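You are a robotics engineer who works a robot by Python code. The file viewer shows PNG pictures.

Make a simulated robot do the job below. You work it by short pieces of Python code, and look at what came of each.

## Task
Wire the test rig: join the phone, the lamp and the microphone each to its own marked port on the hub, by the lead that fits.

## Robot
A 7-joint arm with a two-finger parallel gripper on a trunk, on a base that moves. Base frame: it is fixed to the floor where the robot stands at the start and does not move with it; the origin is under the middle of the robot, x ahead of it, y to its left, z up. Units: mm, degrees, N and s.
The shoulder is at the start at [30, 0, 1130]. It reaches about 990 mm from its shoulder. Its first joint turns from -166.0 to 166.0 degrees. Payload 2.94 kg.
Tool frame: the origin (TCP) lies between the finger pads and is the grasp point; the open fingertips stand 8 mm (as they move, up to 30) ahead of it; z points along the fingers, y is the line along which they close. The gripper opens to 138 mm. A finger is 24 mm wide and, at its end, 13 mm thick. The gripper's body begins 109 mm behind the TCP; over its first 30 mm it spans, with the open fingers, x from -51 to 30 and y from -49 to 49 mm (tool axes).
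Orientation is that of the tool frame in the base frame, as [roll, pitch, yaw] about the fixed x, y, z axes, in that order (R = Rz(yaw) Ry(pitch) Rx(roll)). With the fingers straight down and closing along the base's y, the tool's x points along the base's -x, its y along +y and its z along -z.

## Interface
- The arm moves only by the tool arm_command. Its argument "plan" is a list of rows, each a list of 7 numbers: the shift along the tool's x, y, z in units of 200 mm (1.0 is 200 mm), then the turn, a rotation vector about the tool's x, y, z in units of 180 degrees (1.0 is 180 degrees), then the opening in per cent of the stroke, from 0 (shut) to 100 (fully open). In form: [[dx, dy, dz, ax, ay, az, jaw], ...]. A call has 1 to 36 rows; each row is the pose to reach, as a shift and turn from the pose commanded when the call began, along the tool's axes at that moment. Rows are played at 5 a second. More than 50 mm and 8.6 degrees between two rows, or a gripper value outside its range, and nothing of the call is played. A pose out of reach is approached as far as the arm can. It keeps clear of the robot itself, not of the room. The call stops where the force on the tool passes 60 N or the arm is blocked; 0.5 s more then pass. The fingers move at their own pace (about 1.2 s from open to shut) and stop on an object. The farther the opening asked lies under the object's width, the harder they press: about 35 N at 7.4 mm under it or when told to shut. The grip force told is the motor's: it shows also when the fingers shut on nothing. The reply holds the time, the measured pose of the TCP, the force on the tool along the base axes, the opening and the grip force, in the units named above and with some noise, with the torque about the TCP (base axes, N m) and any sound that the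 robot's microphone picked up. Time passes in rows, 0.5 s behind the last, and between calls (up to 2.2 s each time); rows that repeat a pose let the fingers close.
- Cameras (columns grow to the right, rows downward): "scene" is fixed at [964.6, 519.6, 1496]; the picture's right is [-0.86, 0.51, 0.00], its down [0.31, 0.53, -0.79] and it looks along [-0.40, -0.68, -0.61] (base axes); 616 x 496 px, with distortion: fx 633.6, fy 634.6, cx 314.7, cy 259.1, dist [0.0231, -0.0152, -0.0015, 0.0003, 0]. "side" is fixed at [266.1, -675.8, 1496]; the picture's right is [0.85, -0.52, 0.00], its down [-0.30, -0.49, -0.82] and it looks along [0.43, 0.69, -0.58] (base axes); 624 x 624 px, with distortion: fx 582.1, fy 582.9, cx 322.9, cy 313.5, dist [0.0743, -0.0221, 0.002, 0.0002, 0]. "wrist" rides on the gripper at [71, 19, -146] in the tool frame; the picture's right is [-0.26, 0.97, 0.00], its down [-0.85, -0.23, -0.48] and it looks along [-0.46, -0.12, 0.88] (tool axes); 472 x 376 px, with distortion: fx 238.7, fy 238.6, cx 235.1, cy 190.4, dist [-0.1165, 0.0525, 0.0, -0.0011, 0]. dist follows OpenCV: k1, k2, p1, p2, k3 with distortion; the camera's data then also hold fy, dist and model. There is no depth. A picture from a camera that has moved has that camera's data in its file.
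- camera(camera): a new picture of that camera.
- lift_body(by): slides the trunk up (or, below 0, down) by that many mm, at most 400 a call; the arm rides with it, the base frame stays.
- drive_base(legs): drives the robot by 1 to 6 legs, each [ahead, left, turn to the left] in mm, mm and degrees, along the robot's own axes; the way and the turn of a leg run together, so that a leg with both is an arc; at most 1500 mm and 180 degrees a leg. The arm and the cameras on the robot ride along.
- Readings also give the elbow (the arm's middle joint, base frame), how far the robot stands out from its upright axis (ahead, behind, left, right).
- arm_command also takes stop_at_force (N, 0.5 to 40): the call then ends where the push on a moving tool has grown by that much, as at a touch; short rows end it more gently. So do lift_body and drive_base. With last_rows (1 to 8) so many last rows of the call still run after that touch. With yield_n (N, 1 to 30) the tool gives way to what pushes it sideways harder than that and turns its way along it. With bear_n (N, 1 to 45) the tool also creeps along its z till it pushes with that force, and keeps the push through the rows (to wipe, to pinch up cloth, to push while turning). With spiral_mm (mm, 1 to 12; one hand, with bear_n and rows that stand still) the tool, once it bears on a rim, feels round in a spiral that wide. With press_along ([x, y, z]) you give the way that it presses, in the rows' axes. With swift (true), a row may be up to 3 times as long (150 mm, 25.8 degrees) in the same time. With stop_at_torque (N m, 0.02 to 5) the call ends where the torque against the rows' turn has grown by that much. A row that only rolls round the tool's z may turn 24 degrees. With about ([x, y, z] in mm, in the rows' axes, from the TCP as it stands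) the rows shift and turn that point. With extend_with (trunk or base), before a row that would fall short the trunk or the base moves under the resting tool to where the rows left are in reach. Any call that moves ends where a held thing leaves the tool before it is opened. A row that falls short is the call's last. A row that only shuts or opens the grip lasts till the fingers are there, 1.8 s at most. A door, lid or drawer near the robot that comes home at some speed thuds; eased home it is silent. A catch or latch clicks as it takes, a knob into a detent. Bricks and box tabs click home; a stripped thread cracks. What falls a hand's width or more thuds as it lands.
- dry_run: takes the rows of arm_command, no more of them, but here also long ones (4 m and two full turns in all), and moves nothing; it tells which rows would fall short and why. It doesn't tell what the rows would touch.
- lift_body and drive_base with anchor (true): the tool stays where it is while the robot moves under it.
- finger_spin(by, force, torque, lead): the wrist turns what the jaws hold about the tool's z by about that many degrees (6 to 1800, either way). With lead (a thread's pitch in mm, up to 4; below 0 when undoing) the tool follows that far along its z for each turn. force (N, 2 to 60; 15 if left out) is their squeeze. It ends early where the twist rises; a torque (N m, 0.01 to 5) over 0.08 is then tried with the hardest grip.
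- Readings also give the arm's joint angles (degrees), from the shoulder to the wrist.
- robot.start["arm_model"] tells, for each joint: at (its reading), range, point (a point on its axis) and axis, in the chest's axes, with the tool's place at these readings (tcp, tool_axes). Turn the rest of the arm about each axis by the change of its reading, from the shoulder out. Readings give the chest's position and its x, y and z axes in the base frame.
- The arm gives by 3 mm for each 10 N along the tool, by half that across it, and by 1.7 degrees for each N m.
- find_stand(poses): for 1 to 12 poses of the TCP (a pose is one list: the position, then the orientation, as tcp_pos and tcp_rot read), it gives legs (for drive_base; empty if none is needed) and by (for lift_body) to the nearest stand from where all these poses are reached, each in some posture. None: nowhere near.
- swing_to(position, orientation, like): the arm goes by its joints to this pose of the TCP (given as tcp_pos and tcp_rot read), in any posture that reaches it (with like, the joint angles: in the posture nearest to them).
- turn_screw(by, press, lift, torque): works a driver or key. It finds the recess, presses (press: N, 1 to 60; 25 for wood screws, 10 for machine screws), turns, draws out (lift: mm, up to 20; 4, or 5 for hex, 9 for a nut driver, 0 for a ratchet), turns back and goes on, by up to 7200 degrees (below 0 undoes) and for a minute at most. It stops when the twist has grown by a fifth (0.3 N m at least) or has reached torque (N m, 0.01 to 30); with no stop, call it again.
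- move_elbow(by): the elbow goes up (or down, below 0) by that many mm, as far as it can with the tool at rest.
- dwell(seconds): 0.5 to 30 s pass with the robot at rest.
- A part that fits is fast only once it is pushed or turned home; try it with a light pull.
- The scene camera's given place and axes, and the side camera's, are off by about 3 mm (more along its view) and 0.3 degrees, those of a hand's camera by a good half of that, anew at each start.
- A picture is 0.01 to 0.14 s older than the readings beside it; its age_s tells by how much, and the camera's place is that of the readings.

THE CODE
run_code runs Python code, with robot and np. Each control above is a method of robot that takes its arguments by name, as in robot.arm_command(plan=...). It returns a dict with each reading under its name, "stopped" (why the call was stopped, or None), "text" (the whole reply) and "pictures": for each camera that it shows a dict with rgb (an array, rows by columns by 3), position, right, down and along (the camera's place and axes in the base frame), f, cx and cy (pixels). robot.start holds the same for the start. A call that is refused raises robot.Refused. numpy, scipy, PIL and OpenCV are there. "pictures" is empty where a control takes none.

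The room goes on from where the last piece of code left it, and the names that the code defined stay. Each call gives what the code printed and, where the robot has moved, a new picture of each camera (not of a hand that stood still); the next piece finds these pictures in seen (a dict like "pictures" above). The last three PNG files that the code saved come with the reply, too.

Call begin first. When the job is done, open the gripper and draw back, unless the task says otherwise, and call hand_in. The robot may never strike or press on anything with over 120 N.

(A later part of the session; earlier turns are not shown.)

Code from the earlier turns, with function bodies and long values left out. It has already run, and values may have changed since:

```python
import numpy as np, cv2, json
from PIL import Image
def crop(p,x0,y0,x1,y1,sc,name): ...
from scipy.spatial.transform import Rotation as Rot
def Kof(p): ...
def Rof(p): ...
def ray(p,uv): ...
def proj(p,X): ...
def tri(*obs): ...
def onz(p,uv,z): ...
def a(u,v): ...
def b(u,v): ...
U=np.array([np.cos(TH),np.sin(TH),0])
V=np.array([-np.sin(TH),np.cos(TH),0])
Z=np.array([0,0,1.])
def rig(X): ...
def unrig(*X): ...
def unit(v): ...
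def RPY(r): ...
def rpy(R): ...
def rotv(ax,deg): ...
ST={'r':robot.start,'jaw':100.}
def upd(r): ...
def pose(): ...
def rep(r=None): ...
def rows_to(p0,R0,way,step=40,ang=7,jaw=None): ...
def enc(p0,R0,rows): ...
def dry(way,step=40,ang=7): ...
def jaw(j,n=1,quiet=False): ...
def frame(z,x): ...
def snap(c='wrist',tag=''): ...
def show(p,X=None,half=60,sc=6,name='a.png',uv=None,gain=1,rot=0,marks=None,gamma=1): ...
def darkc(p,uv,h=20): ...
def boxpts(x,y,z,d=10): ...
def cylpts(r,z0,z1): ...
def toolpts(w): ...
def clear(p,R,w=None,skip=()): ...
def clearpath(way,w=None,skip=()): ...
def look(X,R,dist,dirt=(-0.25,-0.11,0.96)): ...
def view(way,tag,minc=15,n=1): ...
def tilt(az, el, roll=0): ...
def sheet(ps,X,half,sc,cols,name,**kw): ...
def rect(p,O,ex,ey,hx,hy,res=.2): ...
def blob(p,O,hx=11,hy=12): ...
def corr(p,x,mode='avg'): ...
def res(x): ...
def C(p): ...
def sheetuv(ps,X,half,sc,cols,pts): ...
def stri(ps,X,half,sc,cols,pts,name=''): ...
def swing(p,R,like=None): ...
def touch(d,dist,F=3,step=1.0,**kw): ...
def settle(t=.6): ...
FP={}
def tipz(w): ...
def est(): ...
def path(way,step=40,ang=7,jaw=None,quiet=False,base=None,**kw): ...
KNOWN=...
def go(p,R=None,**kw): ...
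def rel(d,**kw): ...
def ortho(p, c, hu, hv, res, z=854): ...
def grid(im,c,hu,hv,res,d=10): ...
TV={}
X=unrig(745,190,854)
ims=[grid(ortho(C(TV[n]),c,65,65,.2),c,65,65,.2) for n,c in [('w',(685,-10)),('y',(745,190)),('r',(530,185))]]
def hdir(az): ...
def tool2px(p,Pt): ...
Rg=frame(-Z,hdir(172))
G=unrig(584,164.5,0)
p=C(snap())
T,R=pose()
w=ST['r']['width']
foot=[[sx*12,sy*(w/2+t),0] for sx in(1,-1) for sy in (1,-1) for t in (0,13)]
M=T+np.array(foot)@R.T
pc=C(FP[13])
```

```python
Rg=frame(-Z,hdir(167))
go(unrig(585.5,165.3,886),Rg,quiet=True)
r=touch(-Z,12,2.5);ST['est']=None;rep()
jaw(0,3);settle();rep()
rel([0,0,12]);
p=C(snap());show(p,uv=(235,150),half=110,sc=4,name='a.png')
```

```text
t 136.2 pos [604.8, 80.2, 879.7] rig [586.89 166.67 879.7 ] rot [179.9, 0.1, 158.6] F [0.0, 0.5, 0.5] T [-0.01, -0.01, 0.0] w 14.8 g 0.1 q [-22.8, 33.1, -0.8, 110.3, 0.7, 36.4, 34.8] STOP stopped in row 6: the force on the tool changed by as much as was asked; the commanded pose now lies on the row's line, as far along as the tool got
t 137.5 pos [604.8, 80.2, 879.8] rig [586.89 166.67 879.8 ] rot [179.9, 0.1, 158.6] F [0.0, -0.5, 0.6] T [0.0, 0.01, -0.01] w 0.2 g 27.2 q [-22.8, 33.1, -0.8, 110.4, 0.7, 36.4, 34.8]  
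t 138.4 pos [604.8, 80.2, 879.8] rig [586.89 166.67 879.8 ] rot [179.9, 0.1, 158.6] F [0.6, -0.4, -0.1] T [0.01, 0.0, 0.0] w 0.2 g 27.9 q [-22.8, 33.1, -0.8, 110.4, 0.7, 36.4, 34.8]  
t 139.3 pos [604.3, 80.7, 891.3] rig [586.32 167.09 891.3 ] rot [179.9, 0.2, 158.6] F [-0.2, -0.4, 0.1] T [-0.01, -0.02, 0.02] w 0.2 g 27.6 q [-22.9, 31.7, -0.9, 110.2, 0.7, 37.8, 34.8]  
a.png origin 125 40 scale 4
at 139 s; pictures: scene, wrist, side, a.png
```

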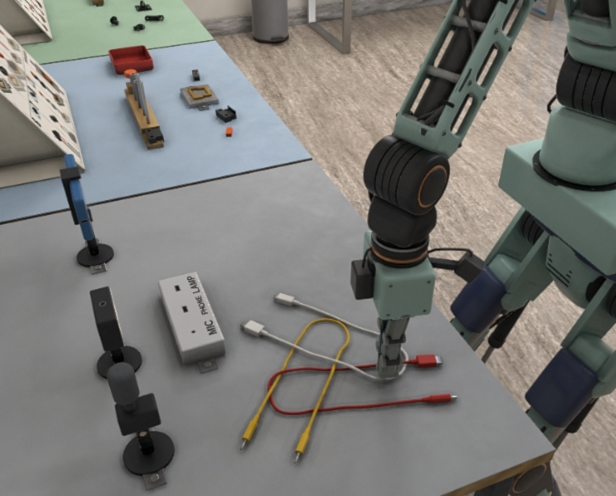

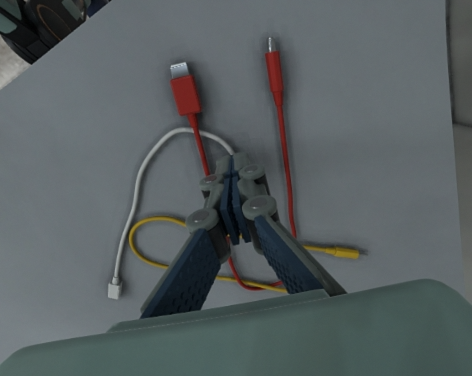

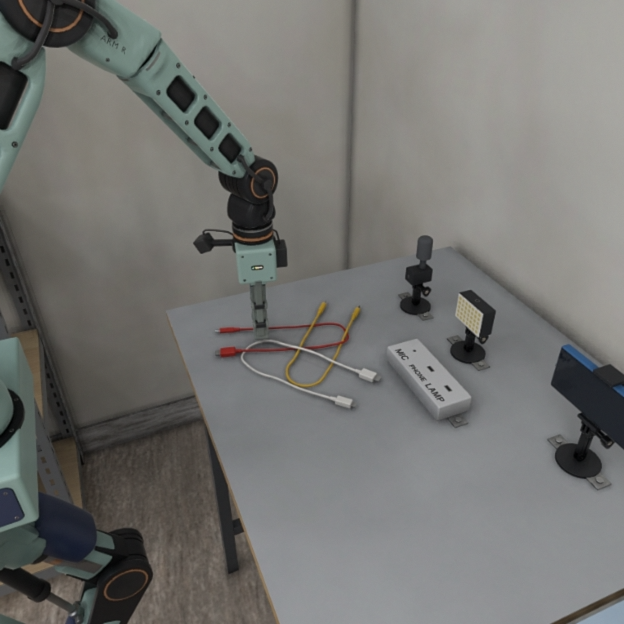

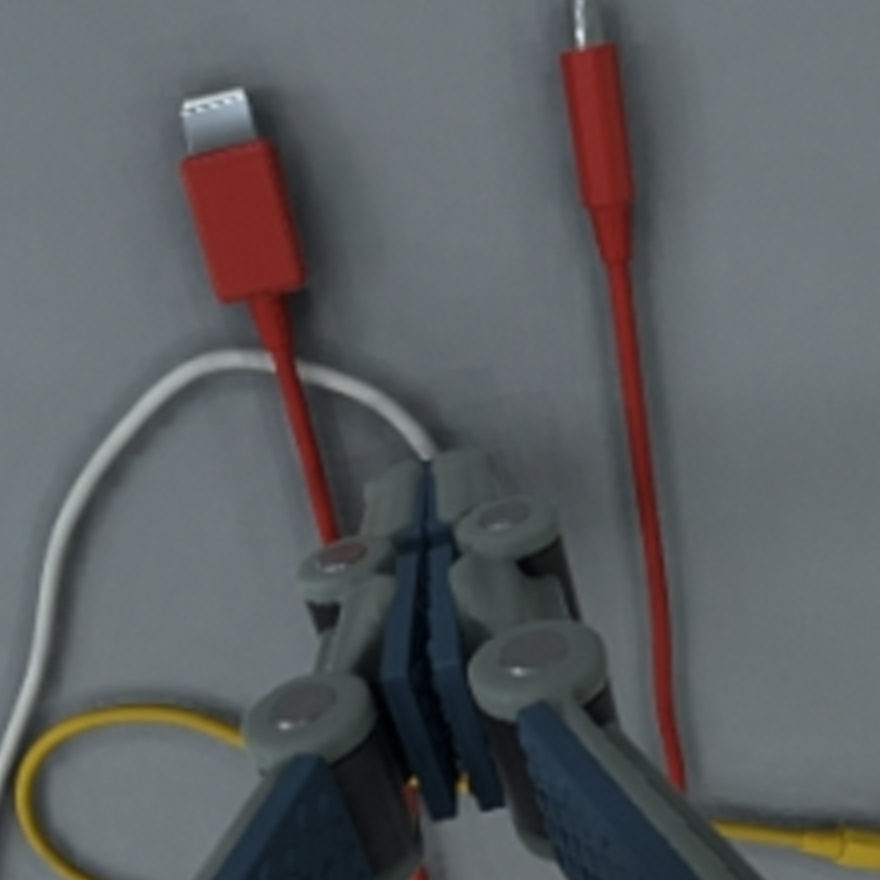

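```python
def both(X,half=90,sc=5,name='a.png'):
    a_=snap('scene');b_=snap('side')
    Image.fromarray(np.hstack([show(a_,X,half,sc,name=None),show(b_,X,half,sc,name=None)])).save(name)
go(unrig(545,172,910),step=12);settle()
both(unrig(600,120,870),110,3)
```

```text
t 140.5 pos [563.9, 90.2, 911.0] rig [544.97 170.66 911.  ] rot [179.9, 0.3, 158.7] F [-0.1, 0.1, 0.6] T [-0.02, -0.03, 0.0] w 0.2 g 27.7 q [-25.6, 25.3, -0.8, 117.4, 0.4, 36.9, 37.7]
at 141 s; pictures: scene, wrist, side, a.png
```

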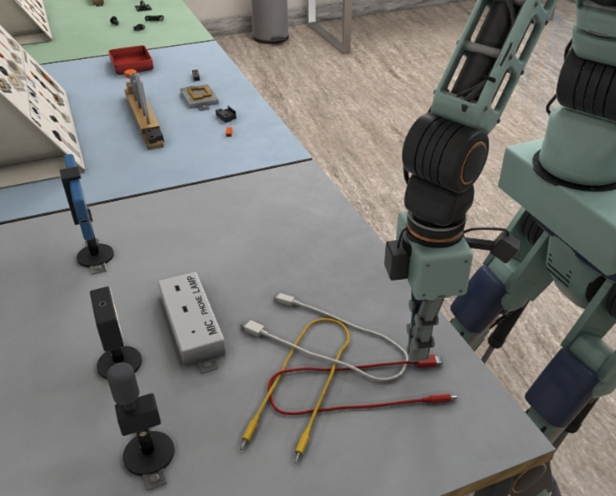

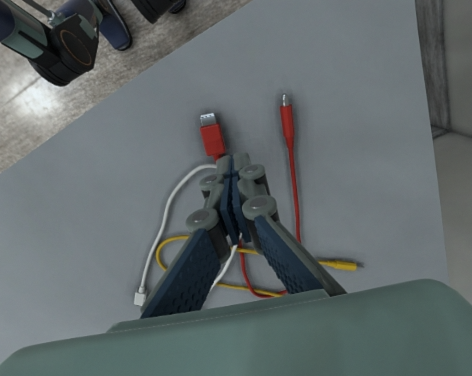

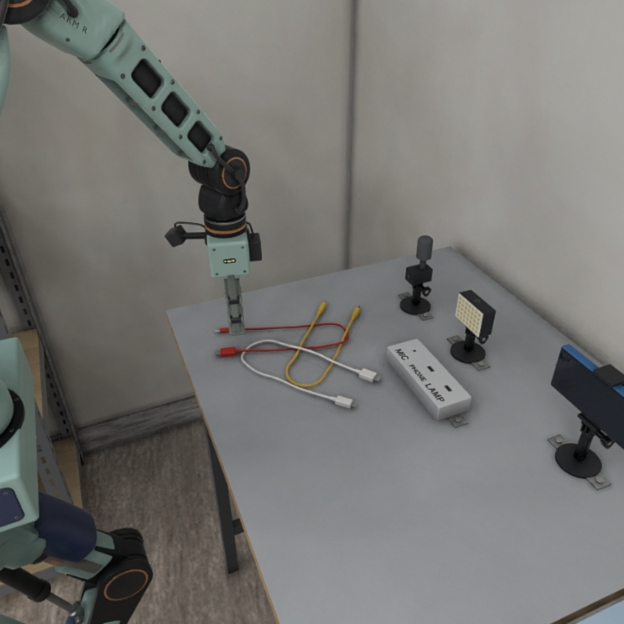

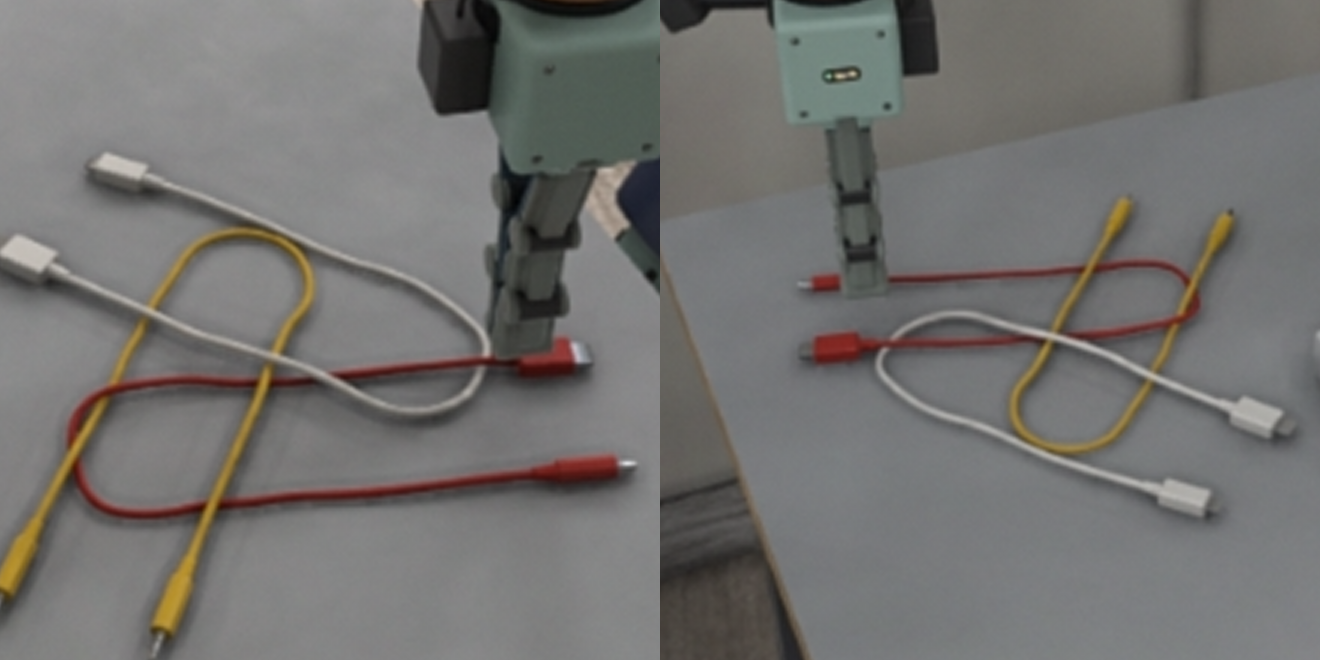

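```python
Rg=frame(-Z,hdir(170))
go(unrig(625,160,915),Rg,jaw=60);settle()
p=C(snap());c=(580,160)
Image.fromarray(grid(ortho(p,c,50,50,.125,852),c,50,50,.125,5)).save('a.png')
```

```text
t 142.1 pos [641.7, 66.9, 915.8] rig [625.32 158.83 915.8 ] rot [-179.9, -0.2, 161.8] F [-0.4, 0.2, 0.4] T [-0.02, 0.0, -0.01] w 82.3 g 0.1 q [-19.9, 33.4, -0.3, 101.8, 0.4, 45.1, 29.4]
at 143 s; pictures: scene, wrist, side, a.png
```

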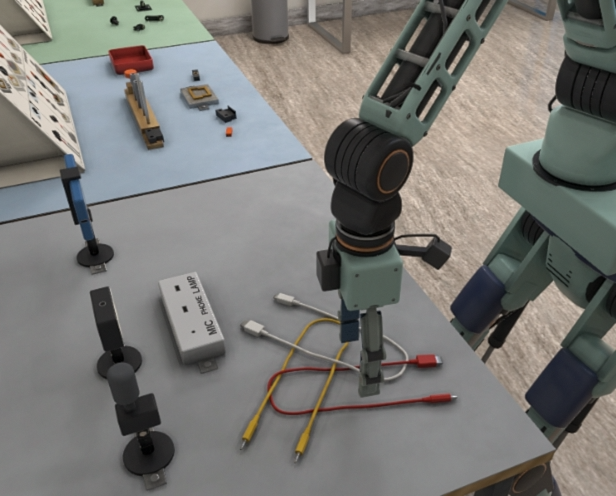

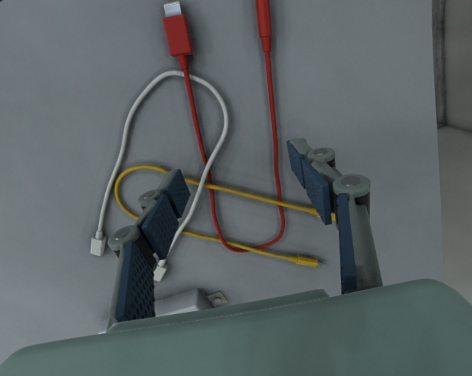

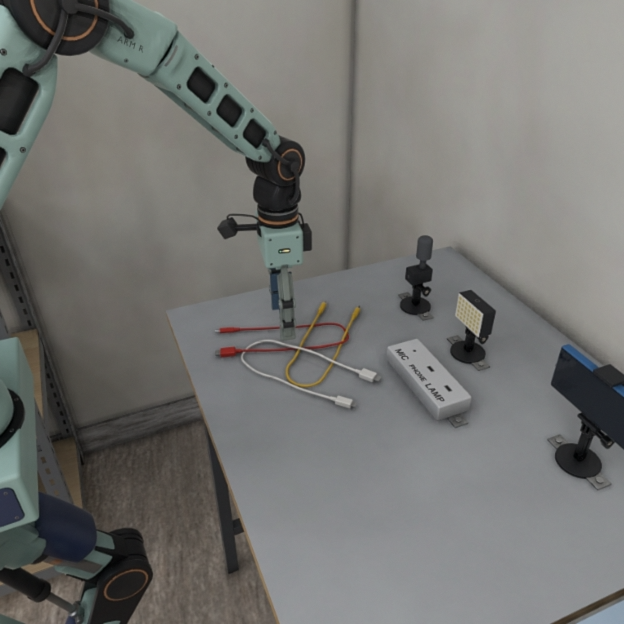

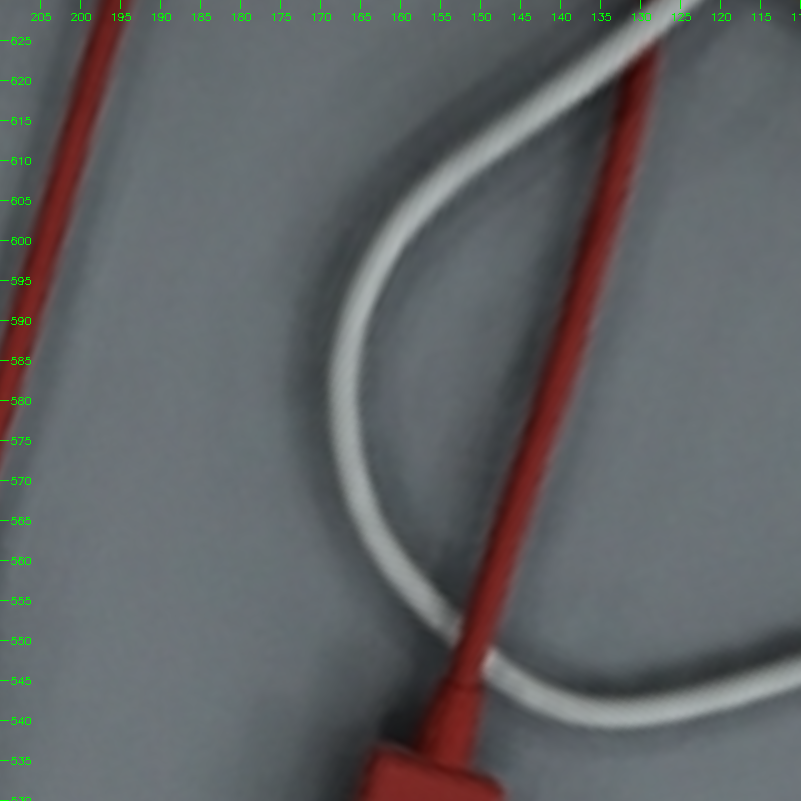

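```python
Rg=frame(-Z,hdir(175))
path([(unrig(584,166,900),Rg)],jaw=10,quiet=True);jaw(10,2,quiet=True)
go(unrig(584,166.5,885),Rg,quiet=True)
r=touch(-Z,10,2.5);ST['est']=None;rep()
rel([0,0,-2.0],quiet=True);print(settle());
jaw(0,3);print(settle())
rel([0,0,20],step=6);
both(unrig(585,160,870),50,6)
```

```text
t 147.3 pos [601.6, 80.9, 878.2] rig [583.62 166.9  878.2 ] rot [-180.0, 0.1, 166.5] F [0.7, -0.9, -0.2] T [0.0, 0.03, 0.02] w 13.8 g 0.0 q [-21.6, 33.2, 0.8, 110.5, -0.8, 36.3, 28.2] STOP stopped in row 9: the force on the tool changed by as much as was asked; the commanded pose now lies on the row's line, as far along as the tool got
[-0.44 -0.32  4.7 ]
t 149.7 pos [603.3, 80.6, 876.6] rig [585.35 166.85 876.6 ] rot [-180.0, 0.2, 166.5] F [0.2, -0.2, 1.9] T [-0.03, -0.02, -0.02] w 3.1 g 35.0 q [-21.6, 33.4, 0.8, 110.6, -0.8, 36.0, 28.2]  
[ 0.84 -0.33  2.53]
t 151.9 pos [602.7, 80.6, 897.2] rig [584.75 166.76 897.2 ] rot [-180.0, 0.1, 166.5] F [-0.7, -0.2, 0.1] T [0.01, 0.02, 0.0] w 2.8 g 34.9 q [-21.6, 31.0, 0.8, 110.4, -0.7, 38.6, 28.2]
at 152 s; pictures: scene, wrist, side, a.png
```

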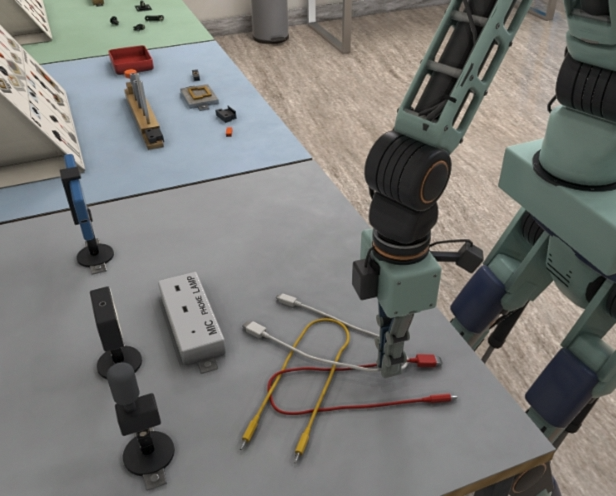

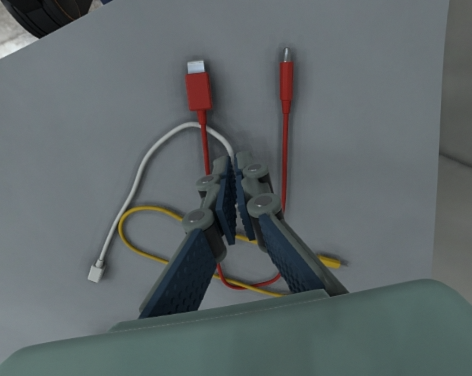

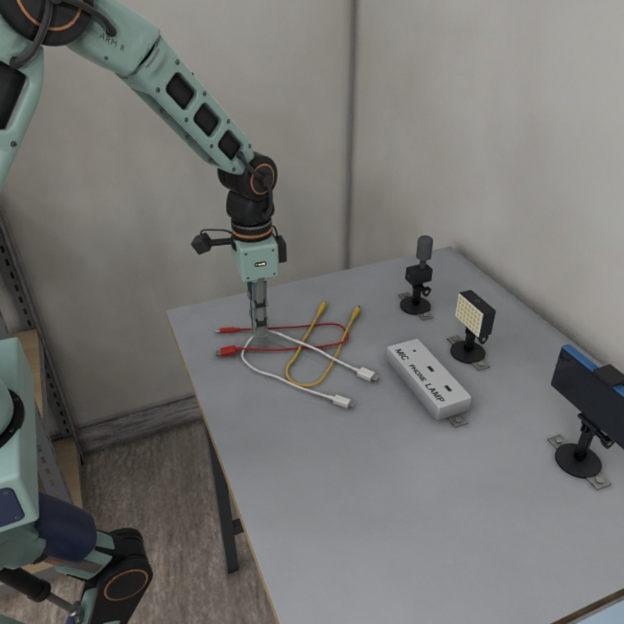

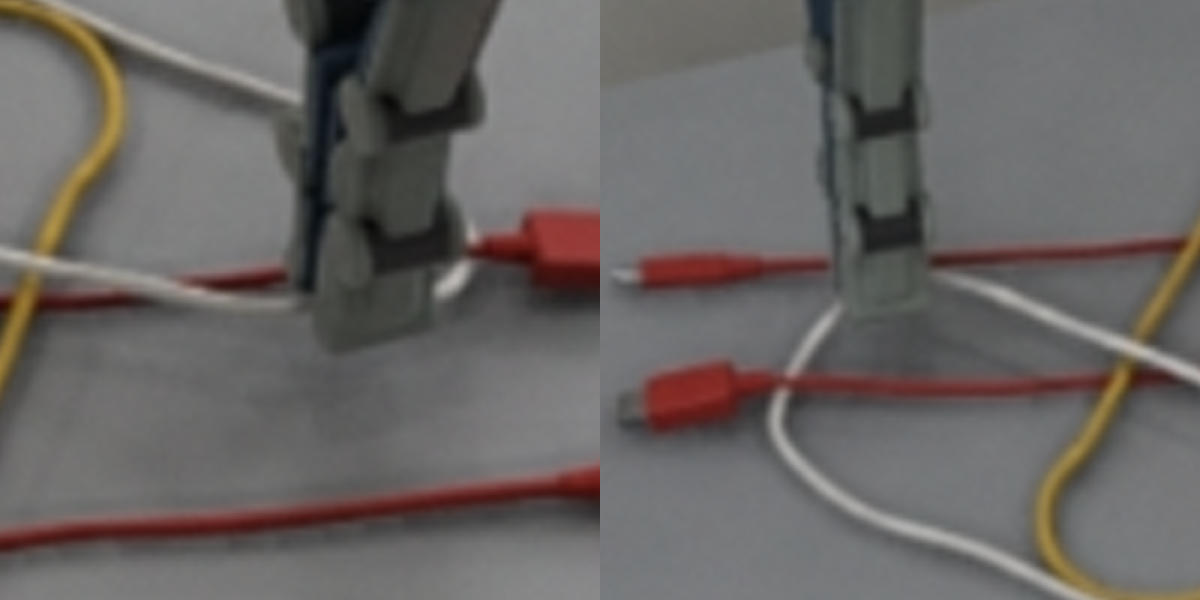

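```python
go(unrig(522,176,912),step=10);settle();rep()
both(unrig(570,130,870),90,4)
```

```text
t 153.9 pos [540.3, 98.8, 912.1] rig [520.38 175.76 912.1 ] rot [-180.0, 0.2, 166.6] F [-0.5, 0.1, -1.0] T [-0.04, -0.02, -0.02] w 2.8 g 34.8 q [-25.9, 23.2, 1.2, 120.9, -0.9, 35.8, 33.0]  
t 154.8 pos [540.6, 98.5, 911.9] rig [520.72 175.51 911.9 ] rot [180.0, 0.1, 166.7] F [-0.5, -0.4, 0.0] T [-0.01, 0.0, 0.03] w 2.8 g 34.6 q [-25.7, 23.3, 1.2, 120.8, -0.8, 35.9, 32.8]
at 155 s; pictures: scene, wrist, side, a.png
```

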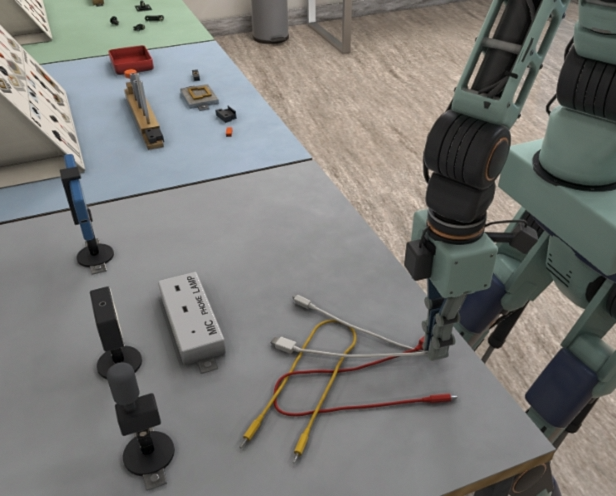

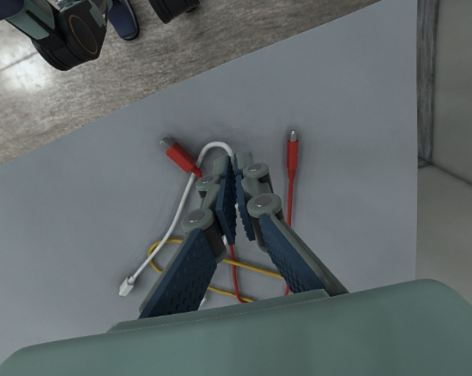

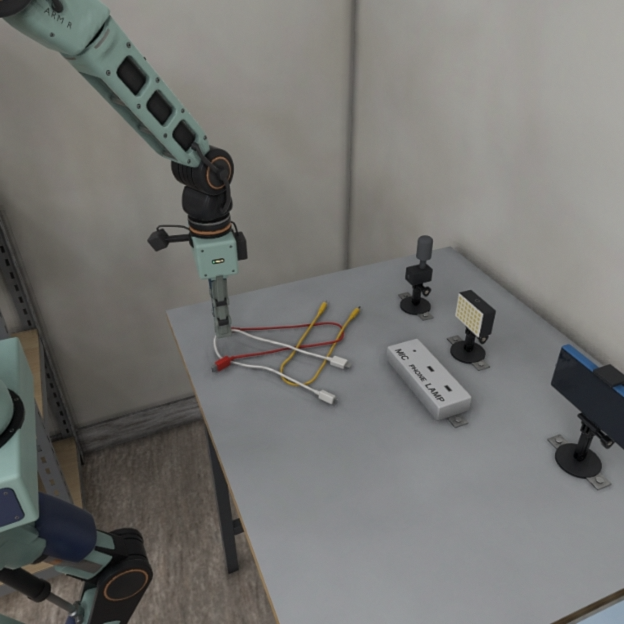

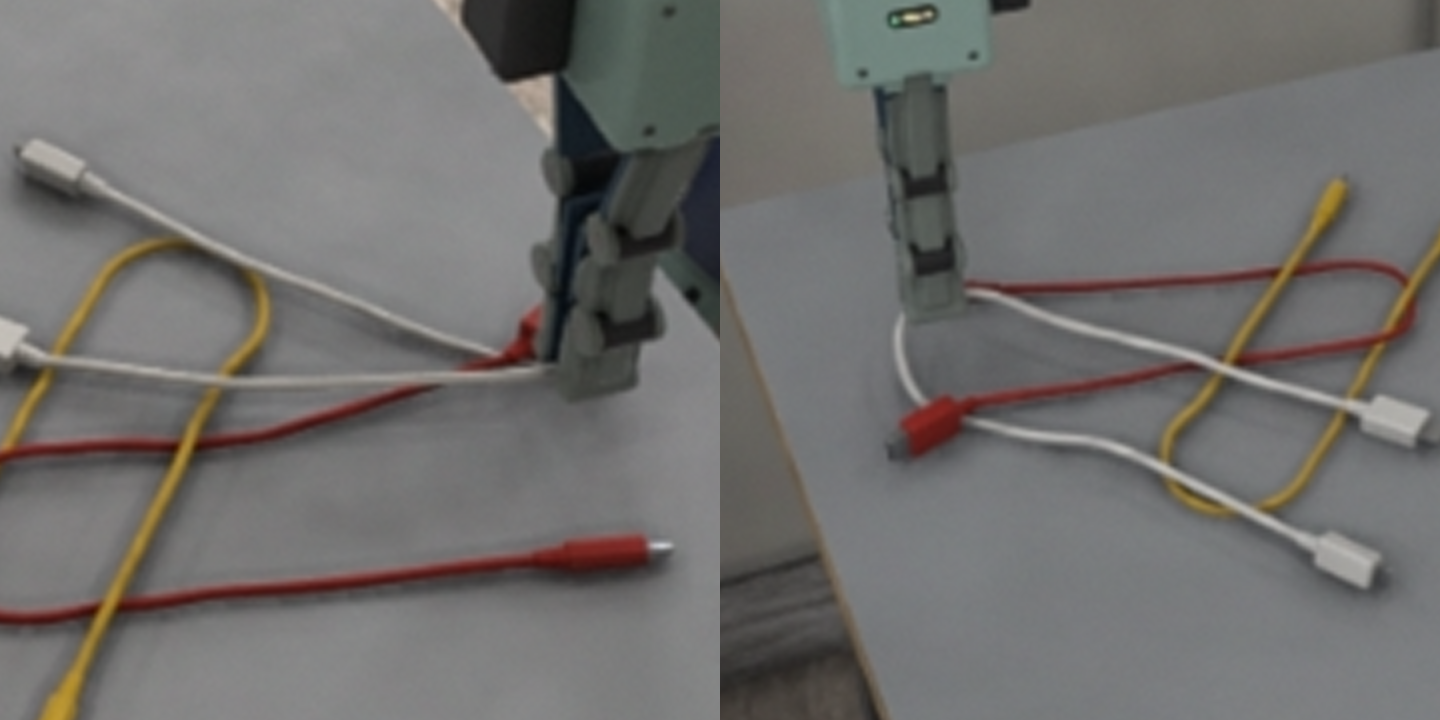

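```python
go(unrig(515,160,1000),step=12);settle()
both(unrig(570,110,900),110,3,'a.png')
go(unrig(545,120,1080),step=12);settle()
both(unrig(570,110,930),110,3,'b.png')
```

```text
t 156.8 pos [534.6, 83.4, 1000.9] rig [ 516.96  159.7  1000.9 ] rot [180.0, 0.1, 166.7] F [0.3, 0.0, -0.3] T [0.0, 0.02, -0.03] w 2.8 g 35.2 q [-24.1, 11.9, 1.1, 119.0, -0.3, 49.1, 30.7]  
t 161.3 pos [557.2, 40.5, 1079.3] rig [ 545.52  120.51 1079.3 ] rot [180.0, 0.1, 166.6] F [0.7, -0.3, 0.3] T [0.03, 0.02, -0.01] w 2.8 g 34.9 q [-19.5, 7.5, -1.3, 110.0, 0.2, 62.5, 23.5]
at 162 s; pictures: scene, wrist, side, a.png, b.png
```

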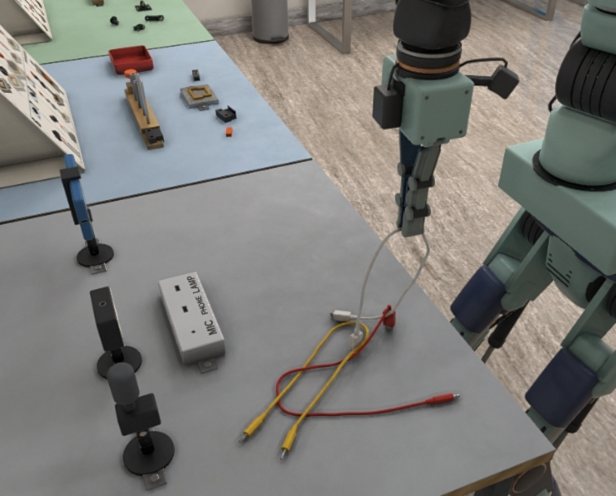

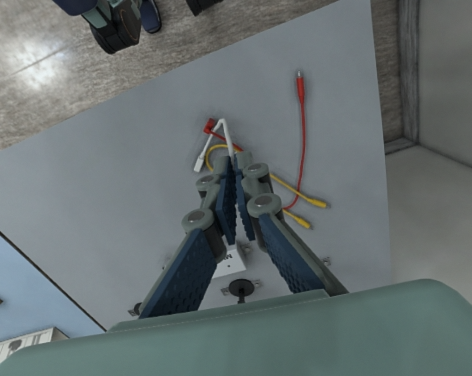

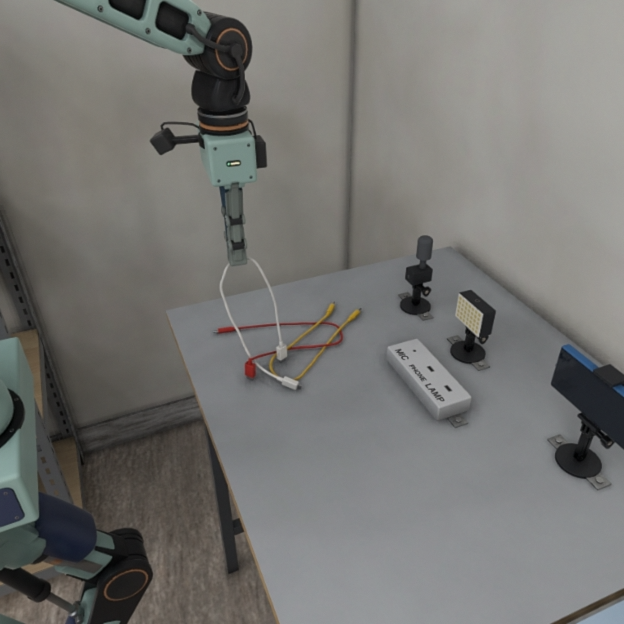

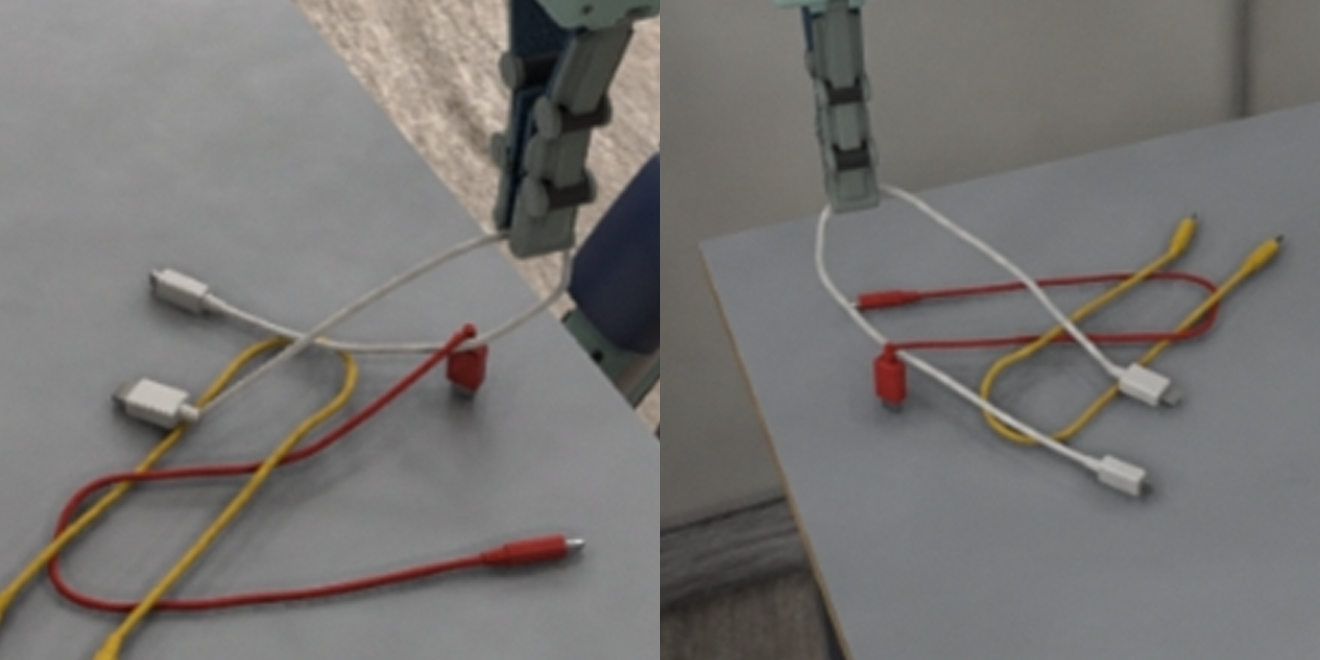

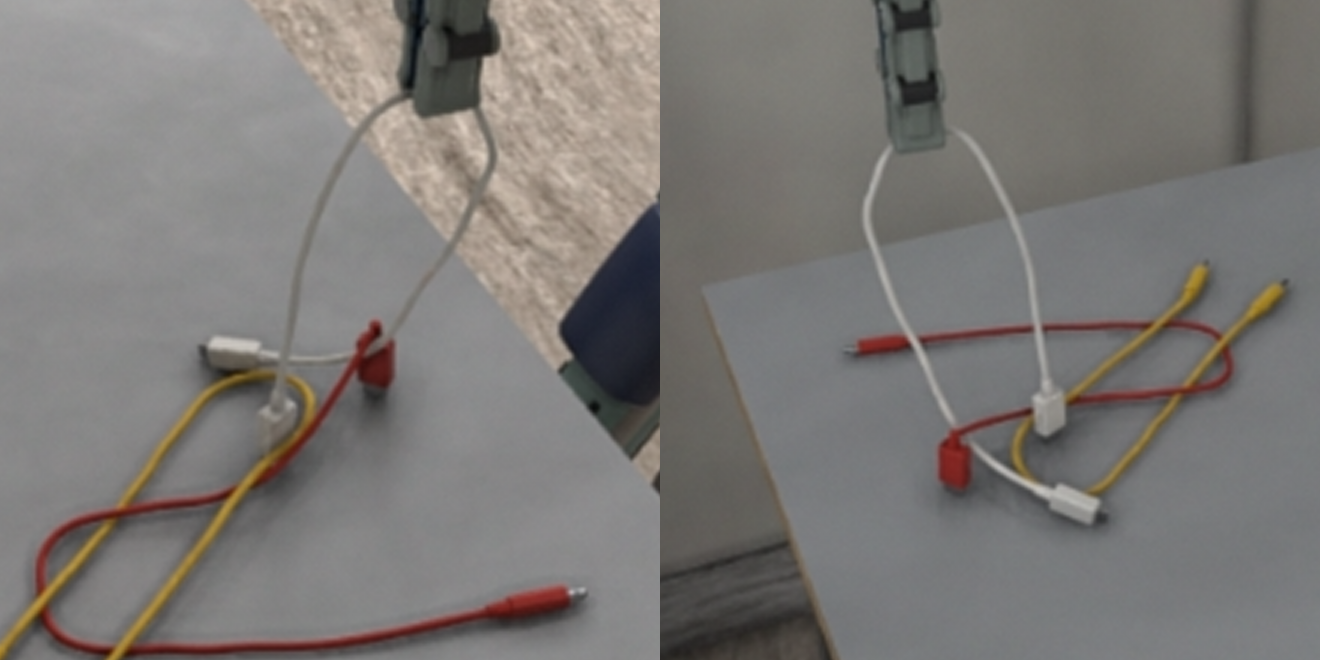

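```python
go(unrig(580,50,1130),step=10);settle()
both(unrig(580,70,920),110,3,'a.png')
go(unrig(590,20,1175),step=8);settle()
both(unrig(580,70,920),110,3,'b.png')
```

```text
t 164.5 pos [580.5, -34.3, 1130.5] rig [ 579.37   49.86 1130.5 ] rot [179.9, 0.1, 166.7] F [0.0, 0.6, -0.3] T [0.03, 0.01, -0.01] w 2.8 g 35.2 q [-12.8, 7.8, -5.6, 101.1, 0.9, 71.1, 12.3]  
t 168.0 pos [588.5, -64.6, 1175.0] rig [ 591.66   21.03 1175.  ] rot [180.0, 0.1, 166.7] F [-0.1, 0.2, -1.0] T [-0.02, 0.02, 0.02] w 2.8 g 35.4 q [-10.1, 8.0, -7.2, 93.3, 1.1, 78.7, 8.1]
at 170 s; pictures: scene, wrist, side, a.png, b.png
```

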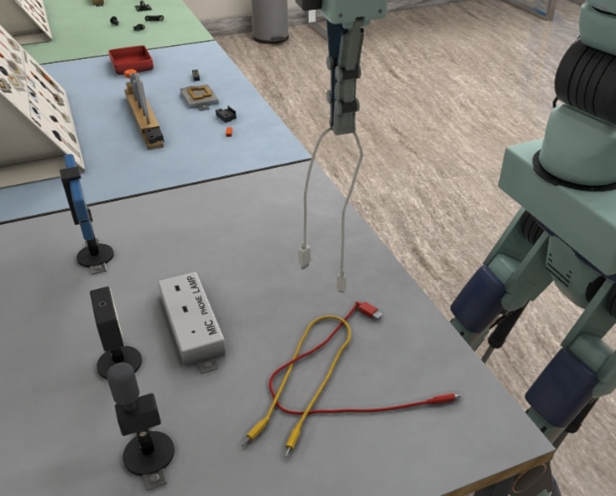

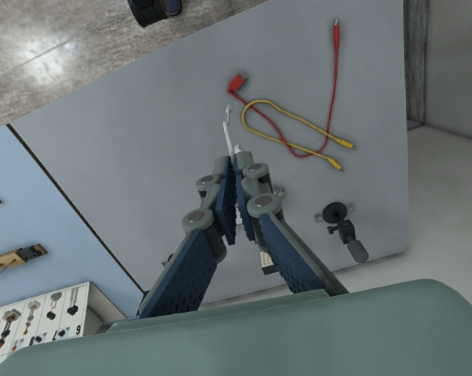

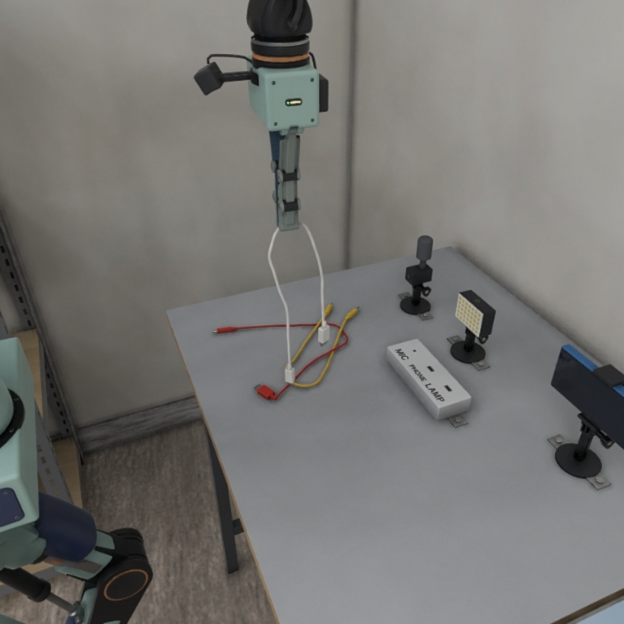

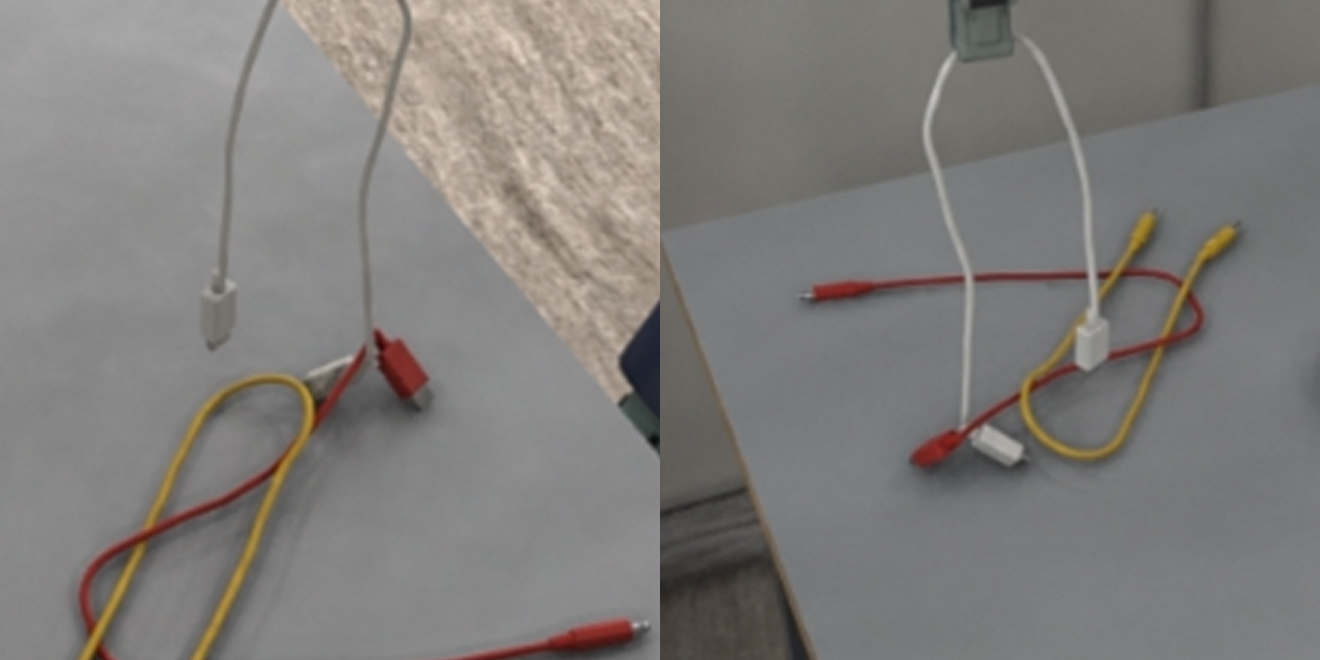

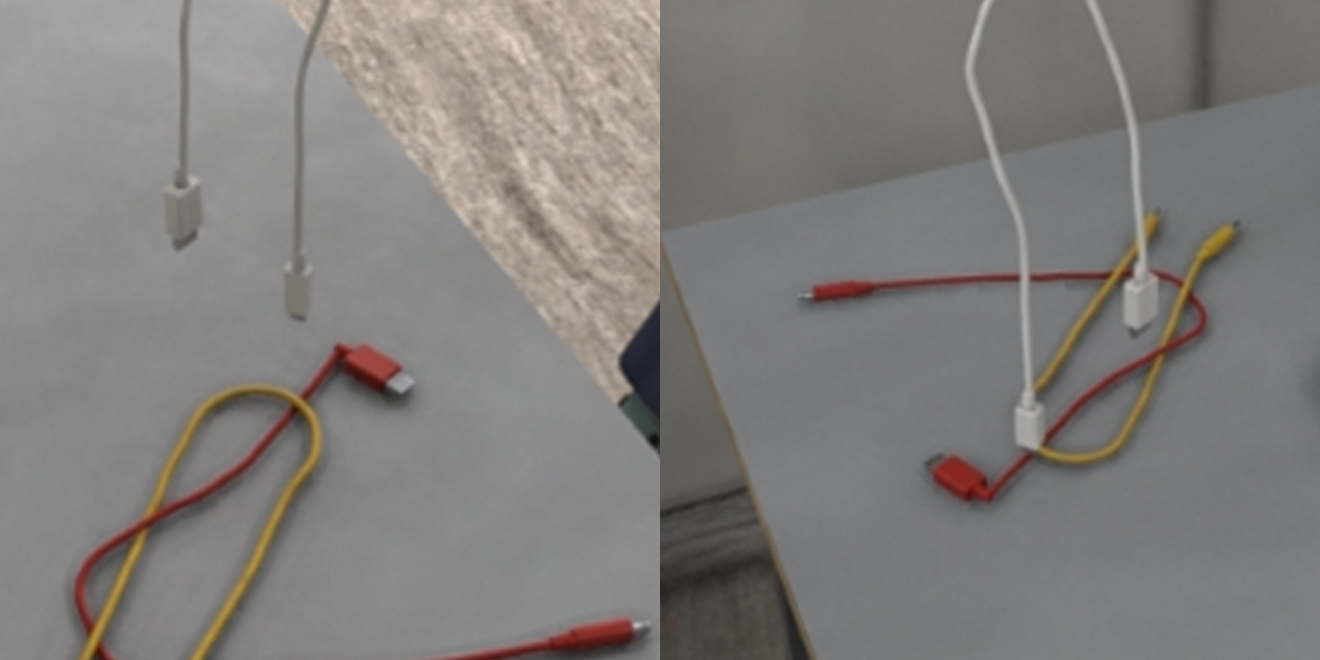

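```python
Rg=frame(-Z,hdir(180))
path([(unrig(595,0,1195),Rg),(unrig(600,-170,1195),Rg)],step=15,quiet=True);settle(2)
path([(unrig(600,-175,1160),Rg),(unrig(600,-215,1120),Rg),(unrig(600,-300,1050),Rg),(unrig(600,-380,960),Rg),(unrig(600,-425,885),Rg)],step=12);settle()
both(unrig(600,-280,860),130,3,'a.png')
```

```text
t 186.7 pos [531.7, -508.5, 883.4] rig [ 599.54 -426.42  883.4 ] rot [179.9, -0.2, 171.7] F [-0.1, -0.2, -0.3] T [0.02, 0.03, 0.04] w 2.5 g 35.5 q [34.4, 52.2, -15.7, 74.1, 15.0, 56.0, -52.5]
at 187 s; pictures: scene, wrist, side, a.png
```

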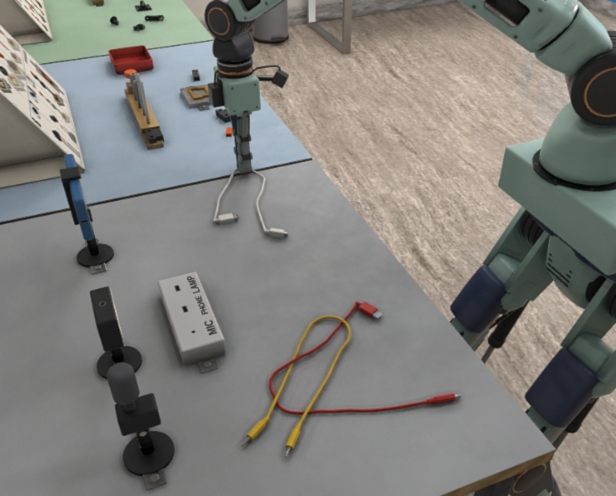

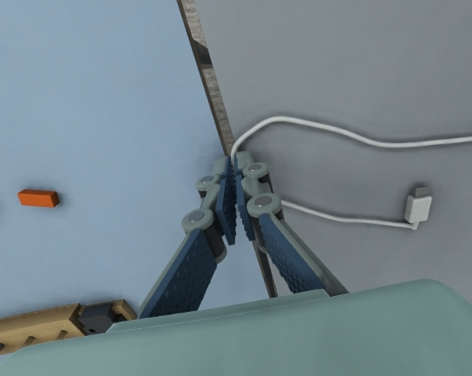

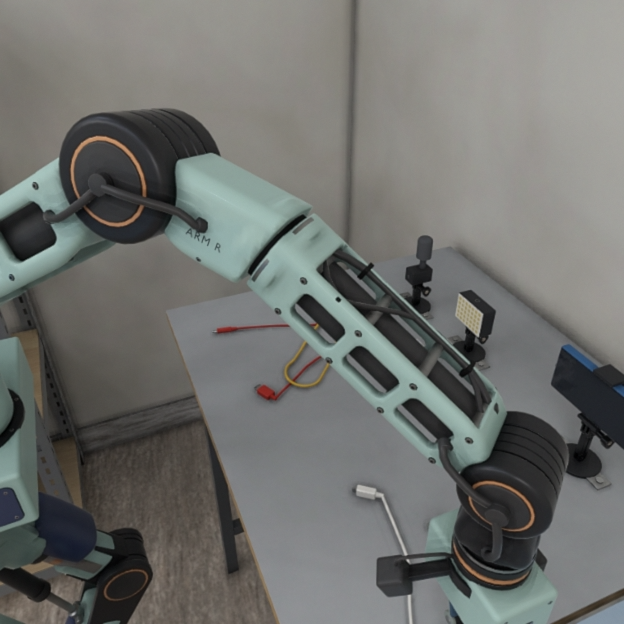

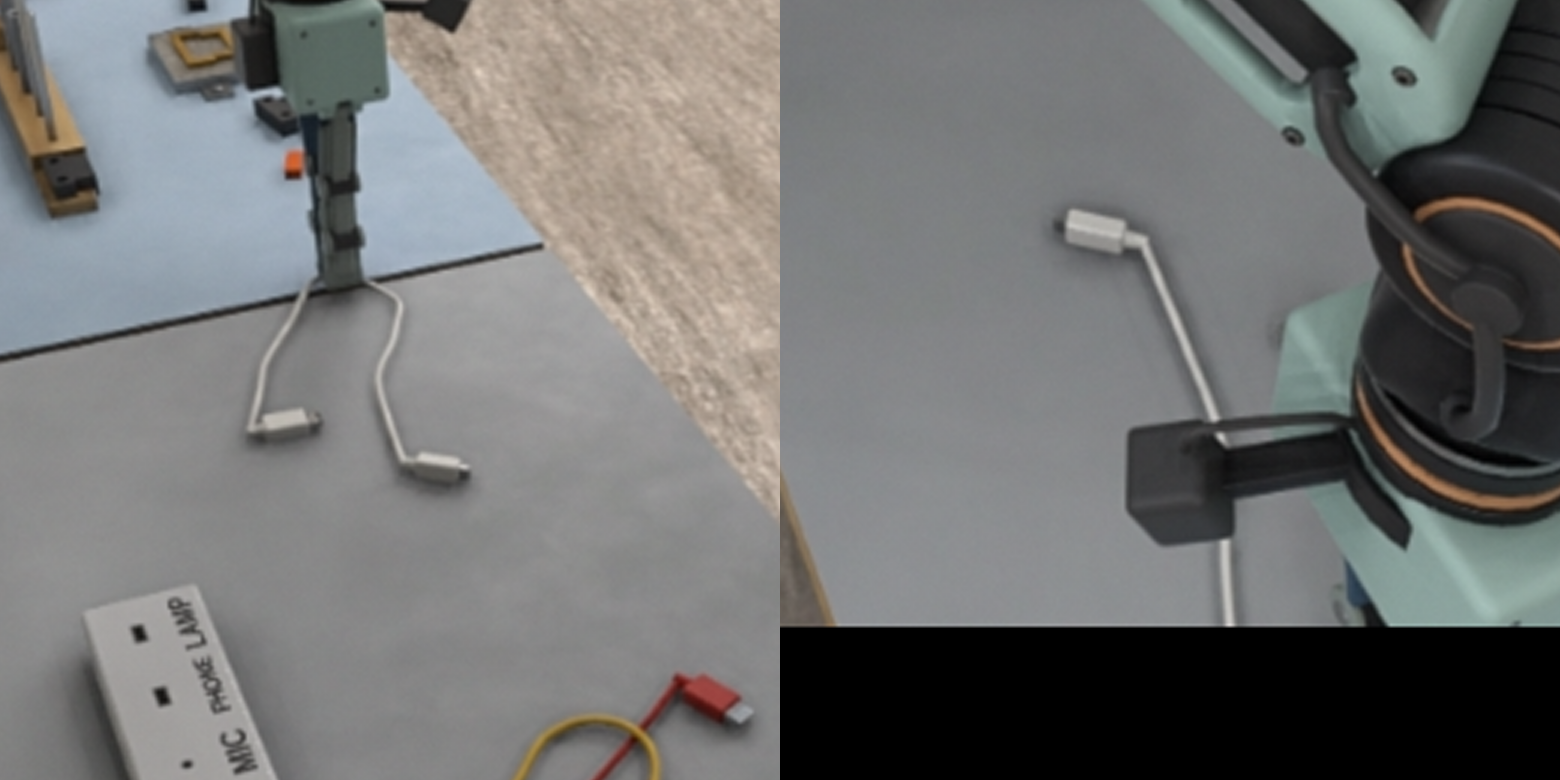

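```python
path([(unrig(600,-420,892),Rg),(unrig(600,-396,890),Rg),(unrig(600,-396,881),Rg)],step=8,quiet=True)
jaw(15,2);rel([0,0,60],step=20,quiet=True);jaw(70,1,quiet=True)
R=tilt(0,0);X=unrig(600,-260,854)
pw=view([(look(X,R,240,(-0.15,-0.05,1)),R)],'white')
c=(600,-290);Image.fromarray(grid(ortho(C(pw),c,90,130,.25),c,90,130,.25)).save('a.png')
X=unrig(680,130,854)
jaw(100,1,quiet=True)
py=view([(unrig(650,-100,1000),R),(look(X,R,290,(-0.15,-0.05,1)),R)],'yr')
c=(660,130);Image.fromarray(grid(ortho(C(py),c,150,130,.25),c,150,130,.25)).save('b.png')
```

```text
t 190.1 pos [537.3, -479.0, 880.4] rig [ 600.82 -396.42  880.4 ] rot [180.0, -0.2, 171.7] F [0.6, 0.6, -0.4] T [0.0, 0.0, 0.02] w 20.4 g 0.0 q [31.7, 49.5, -15.4, 80.0, 14.8, 52.6, -50.9]  
white 68 (72.1, 'fing', 'table') err [-0.32  0.88  1.04] [17.7, 37.3, -15.5, 90.5, 11.6, 54.0, -36.9] 
yr 69 (92.4, 'fing', 'table') err [ 0.29  0.7  -0.04] [-22.2, 36.8, -12.9, 81.7, 8.6, 62.3, 8.0]
at 198 s; pictures: scene, wrist, side, a.png, b.png
```

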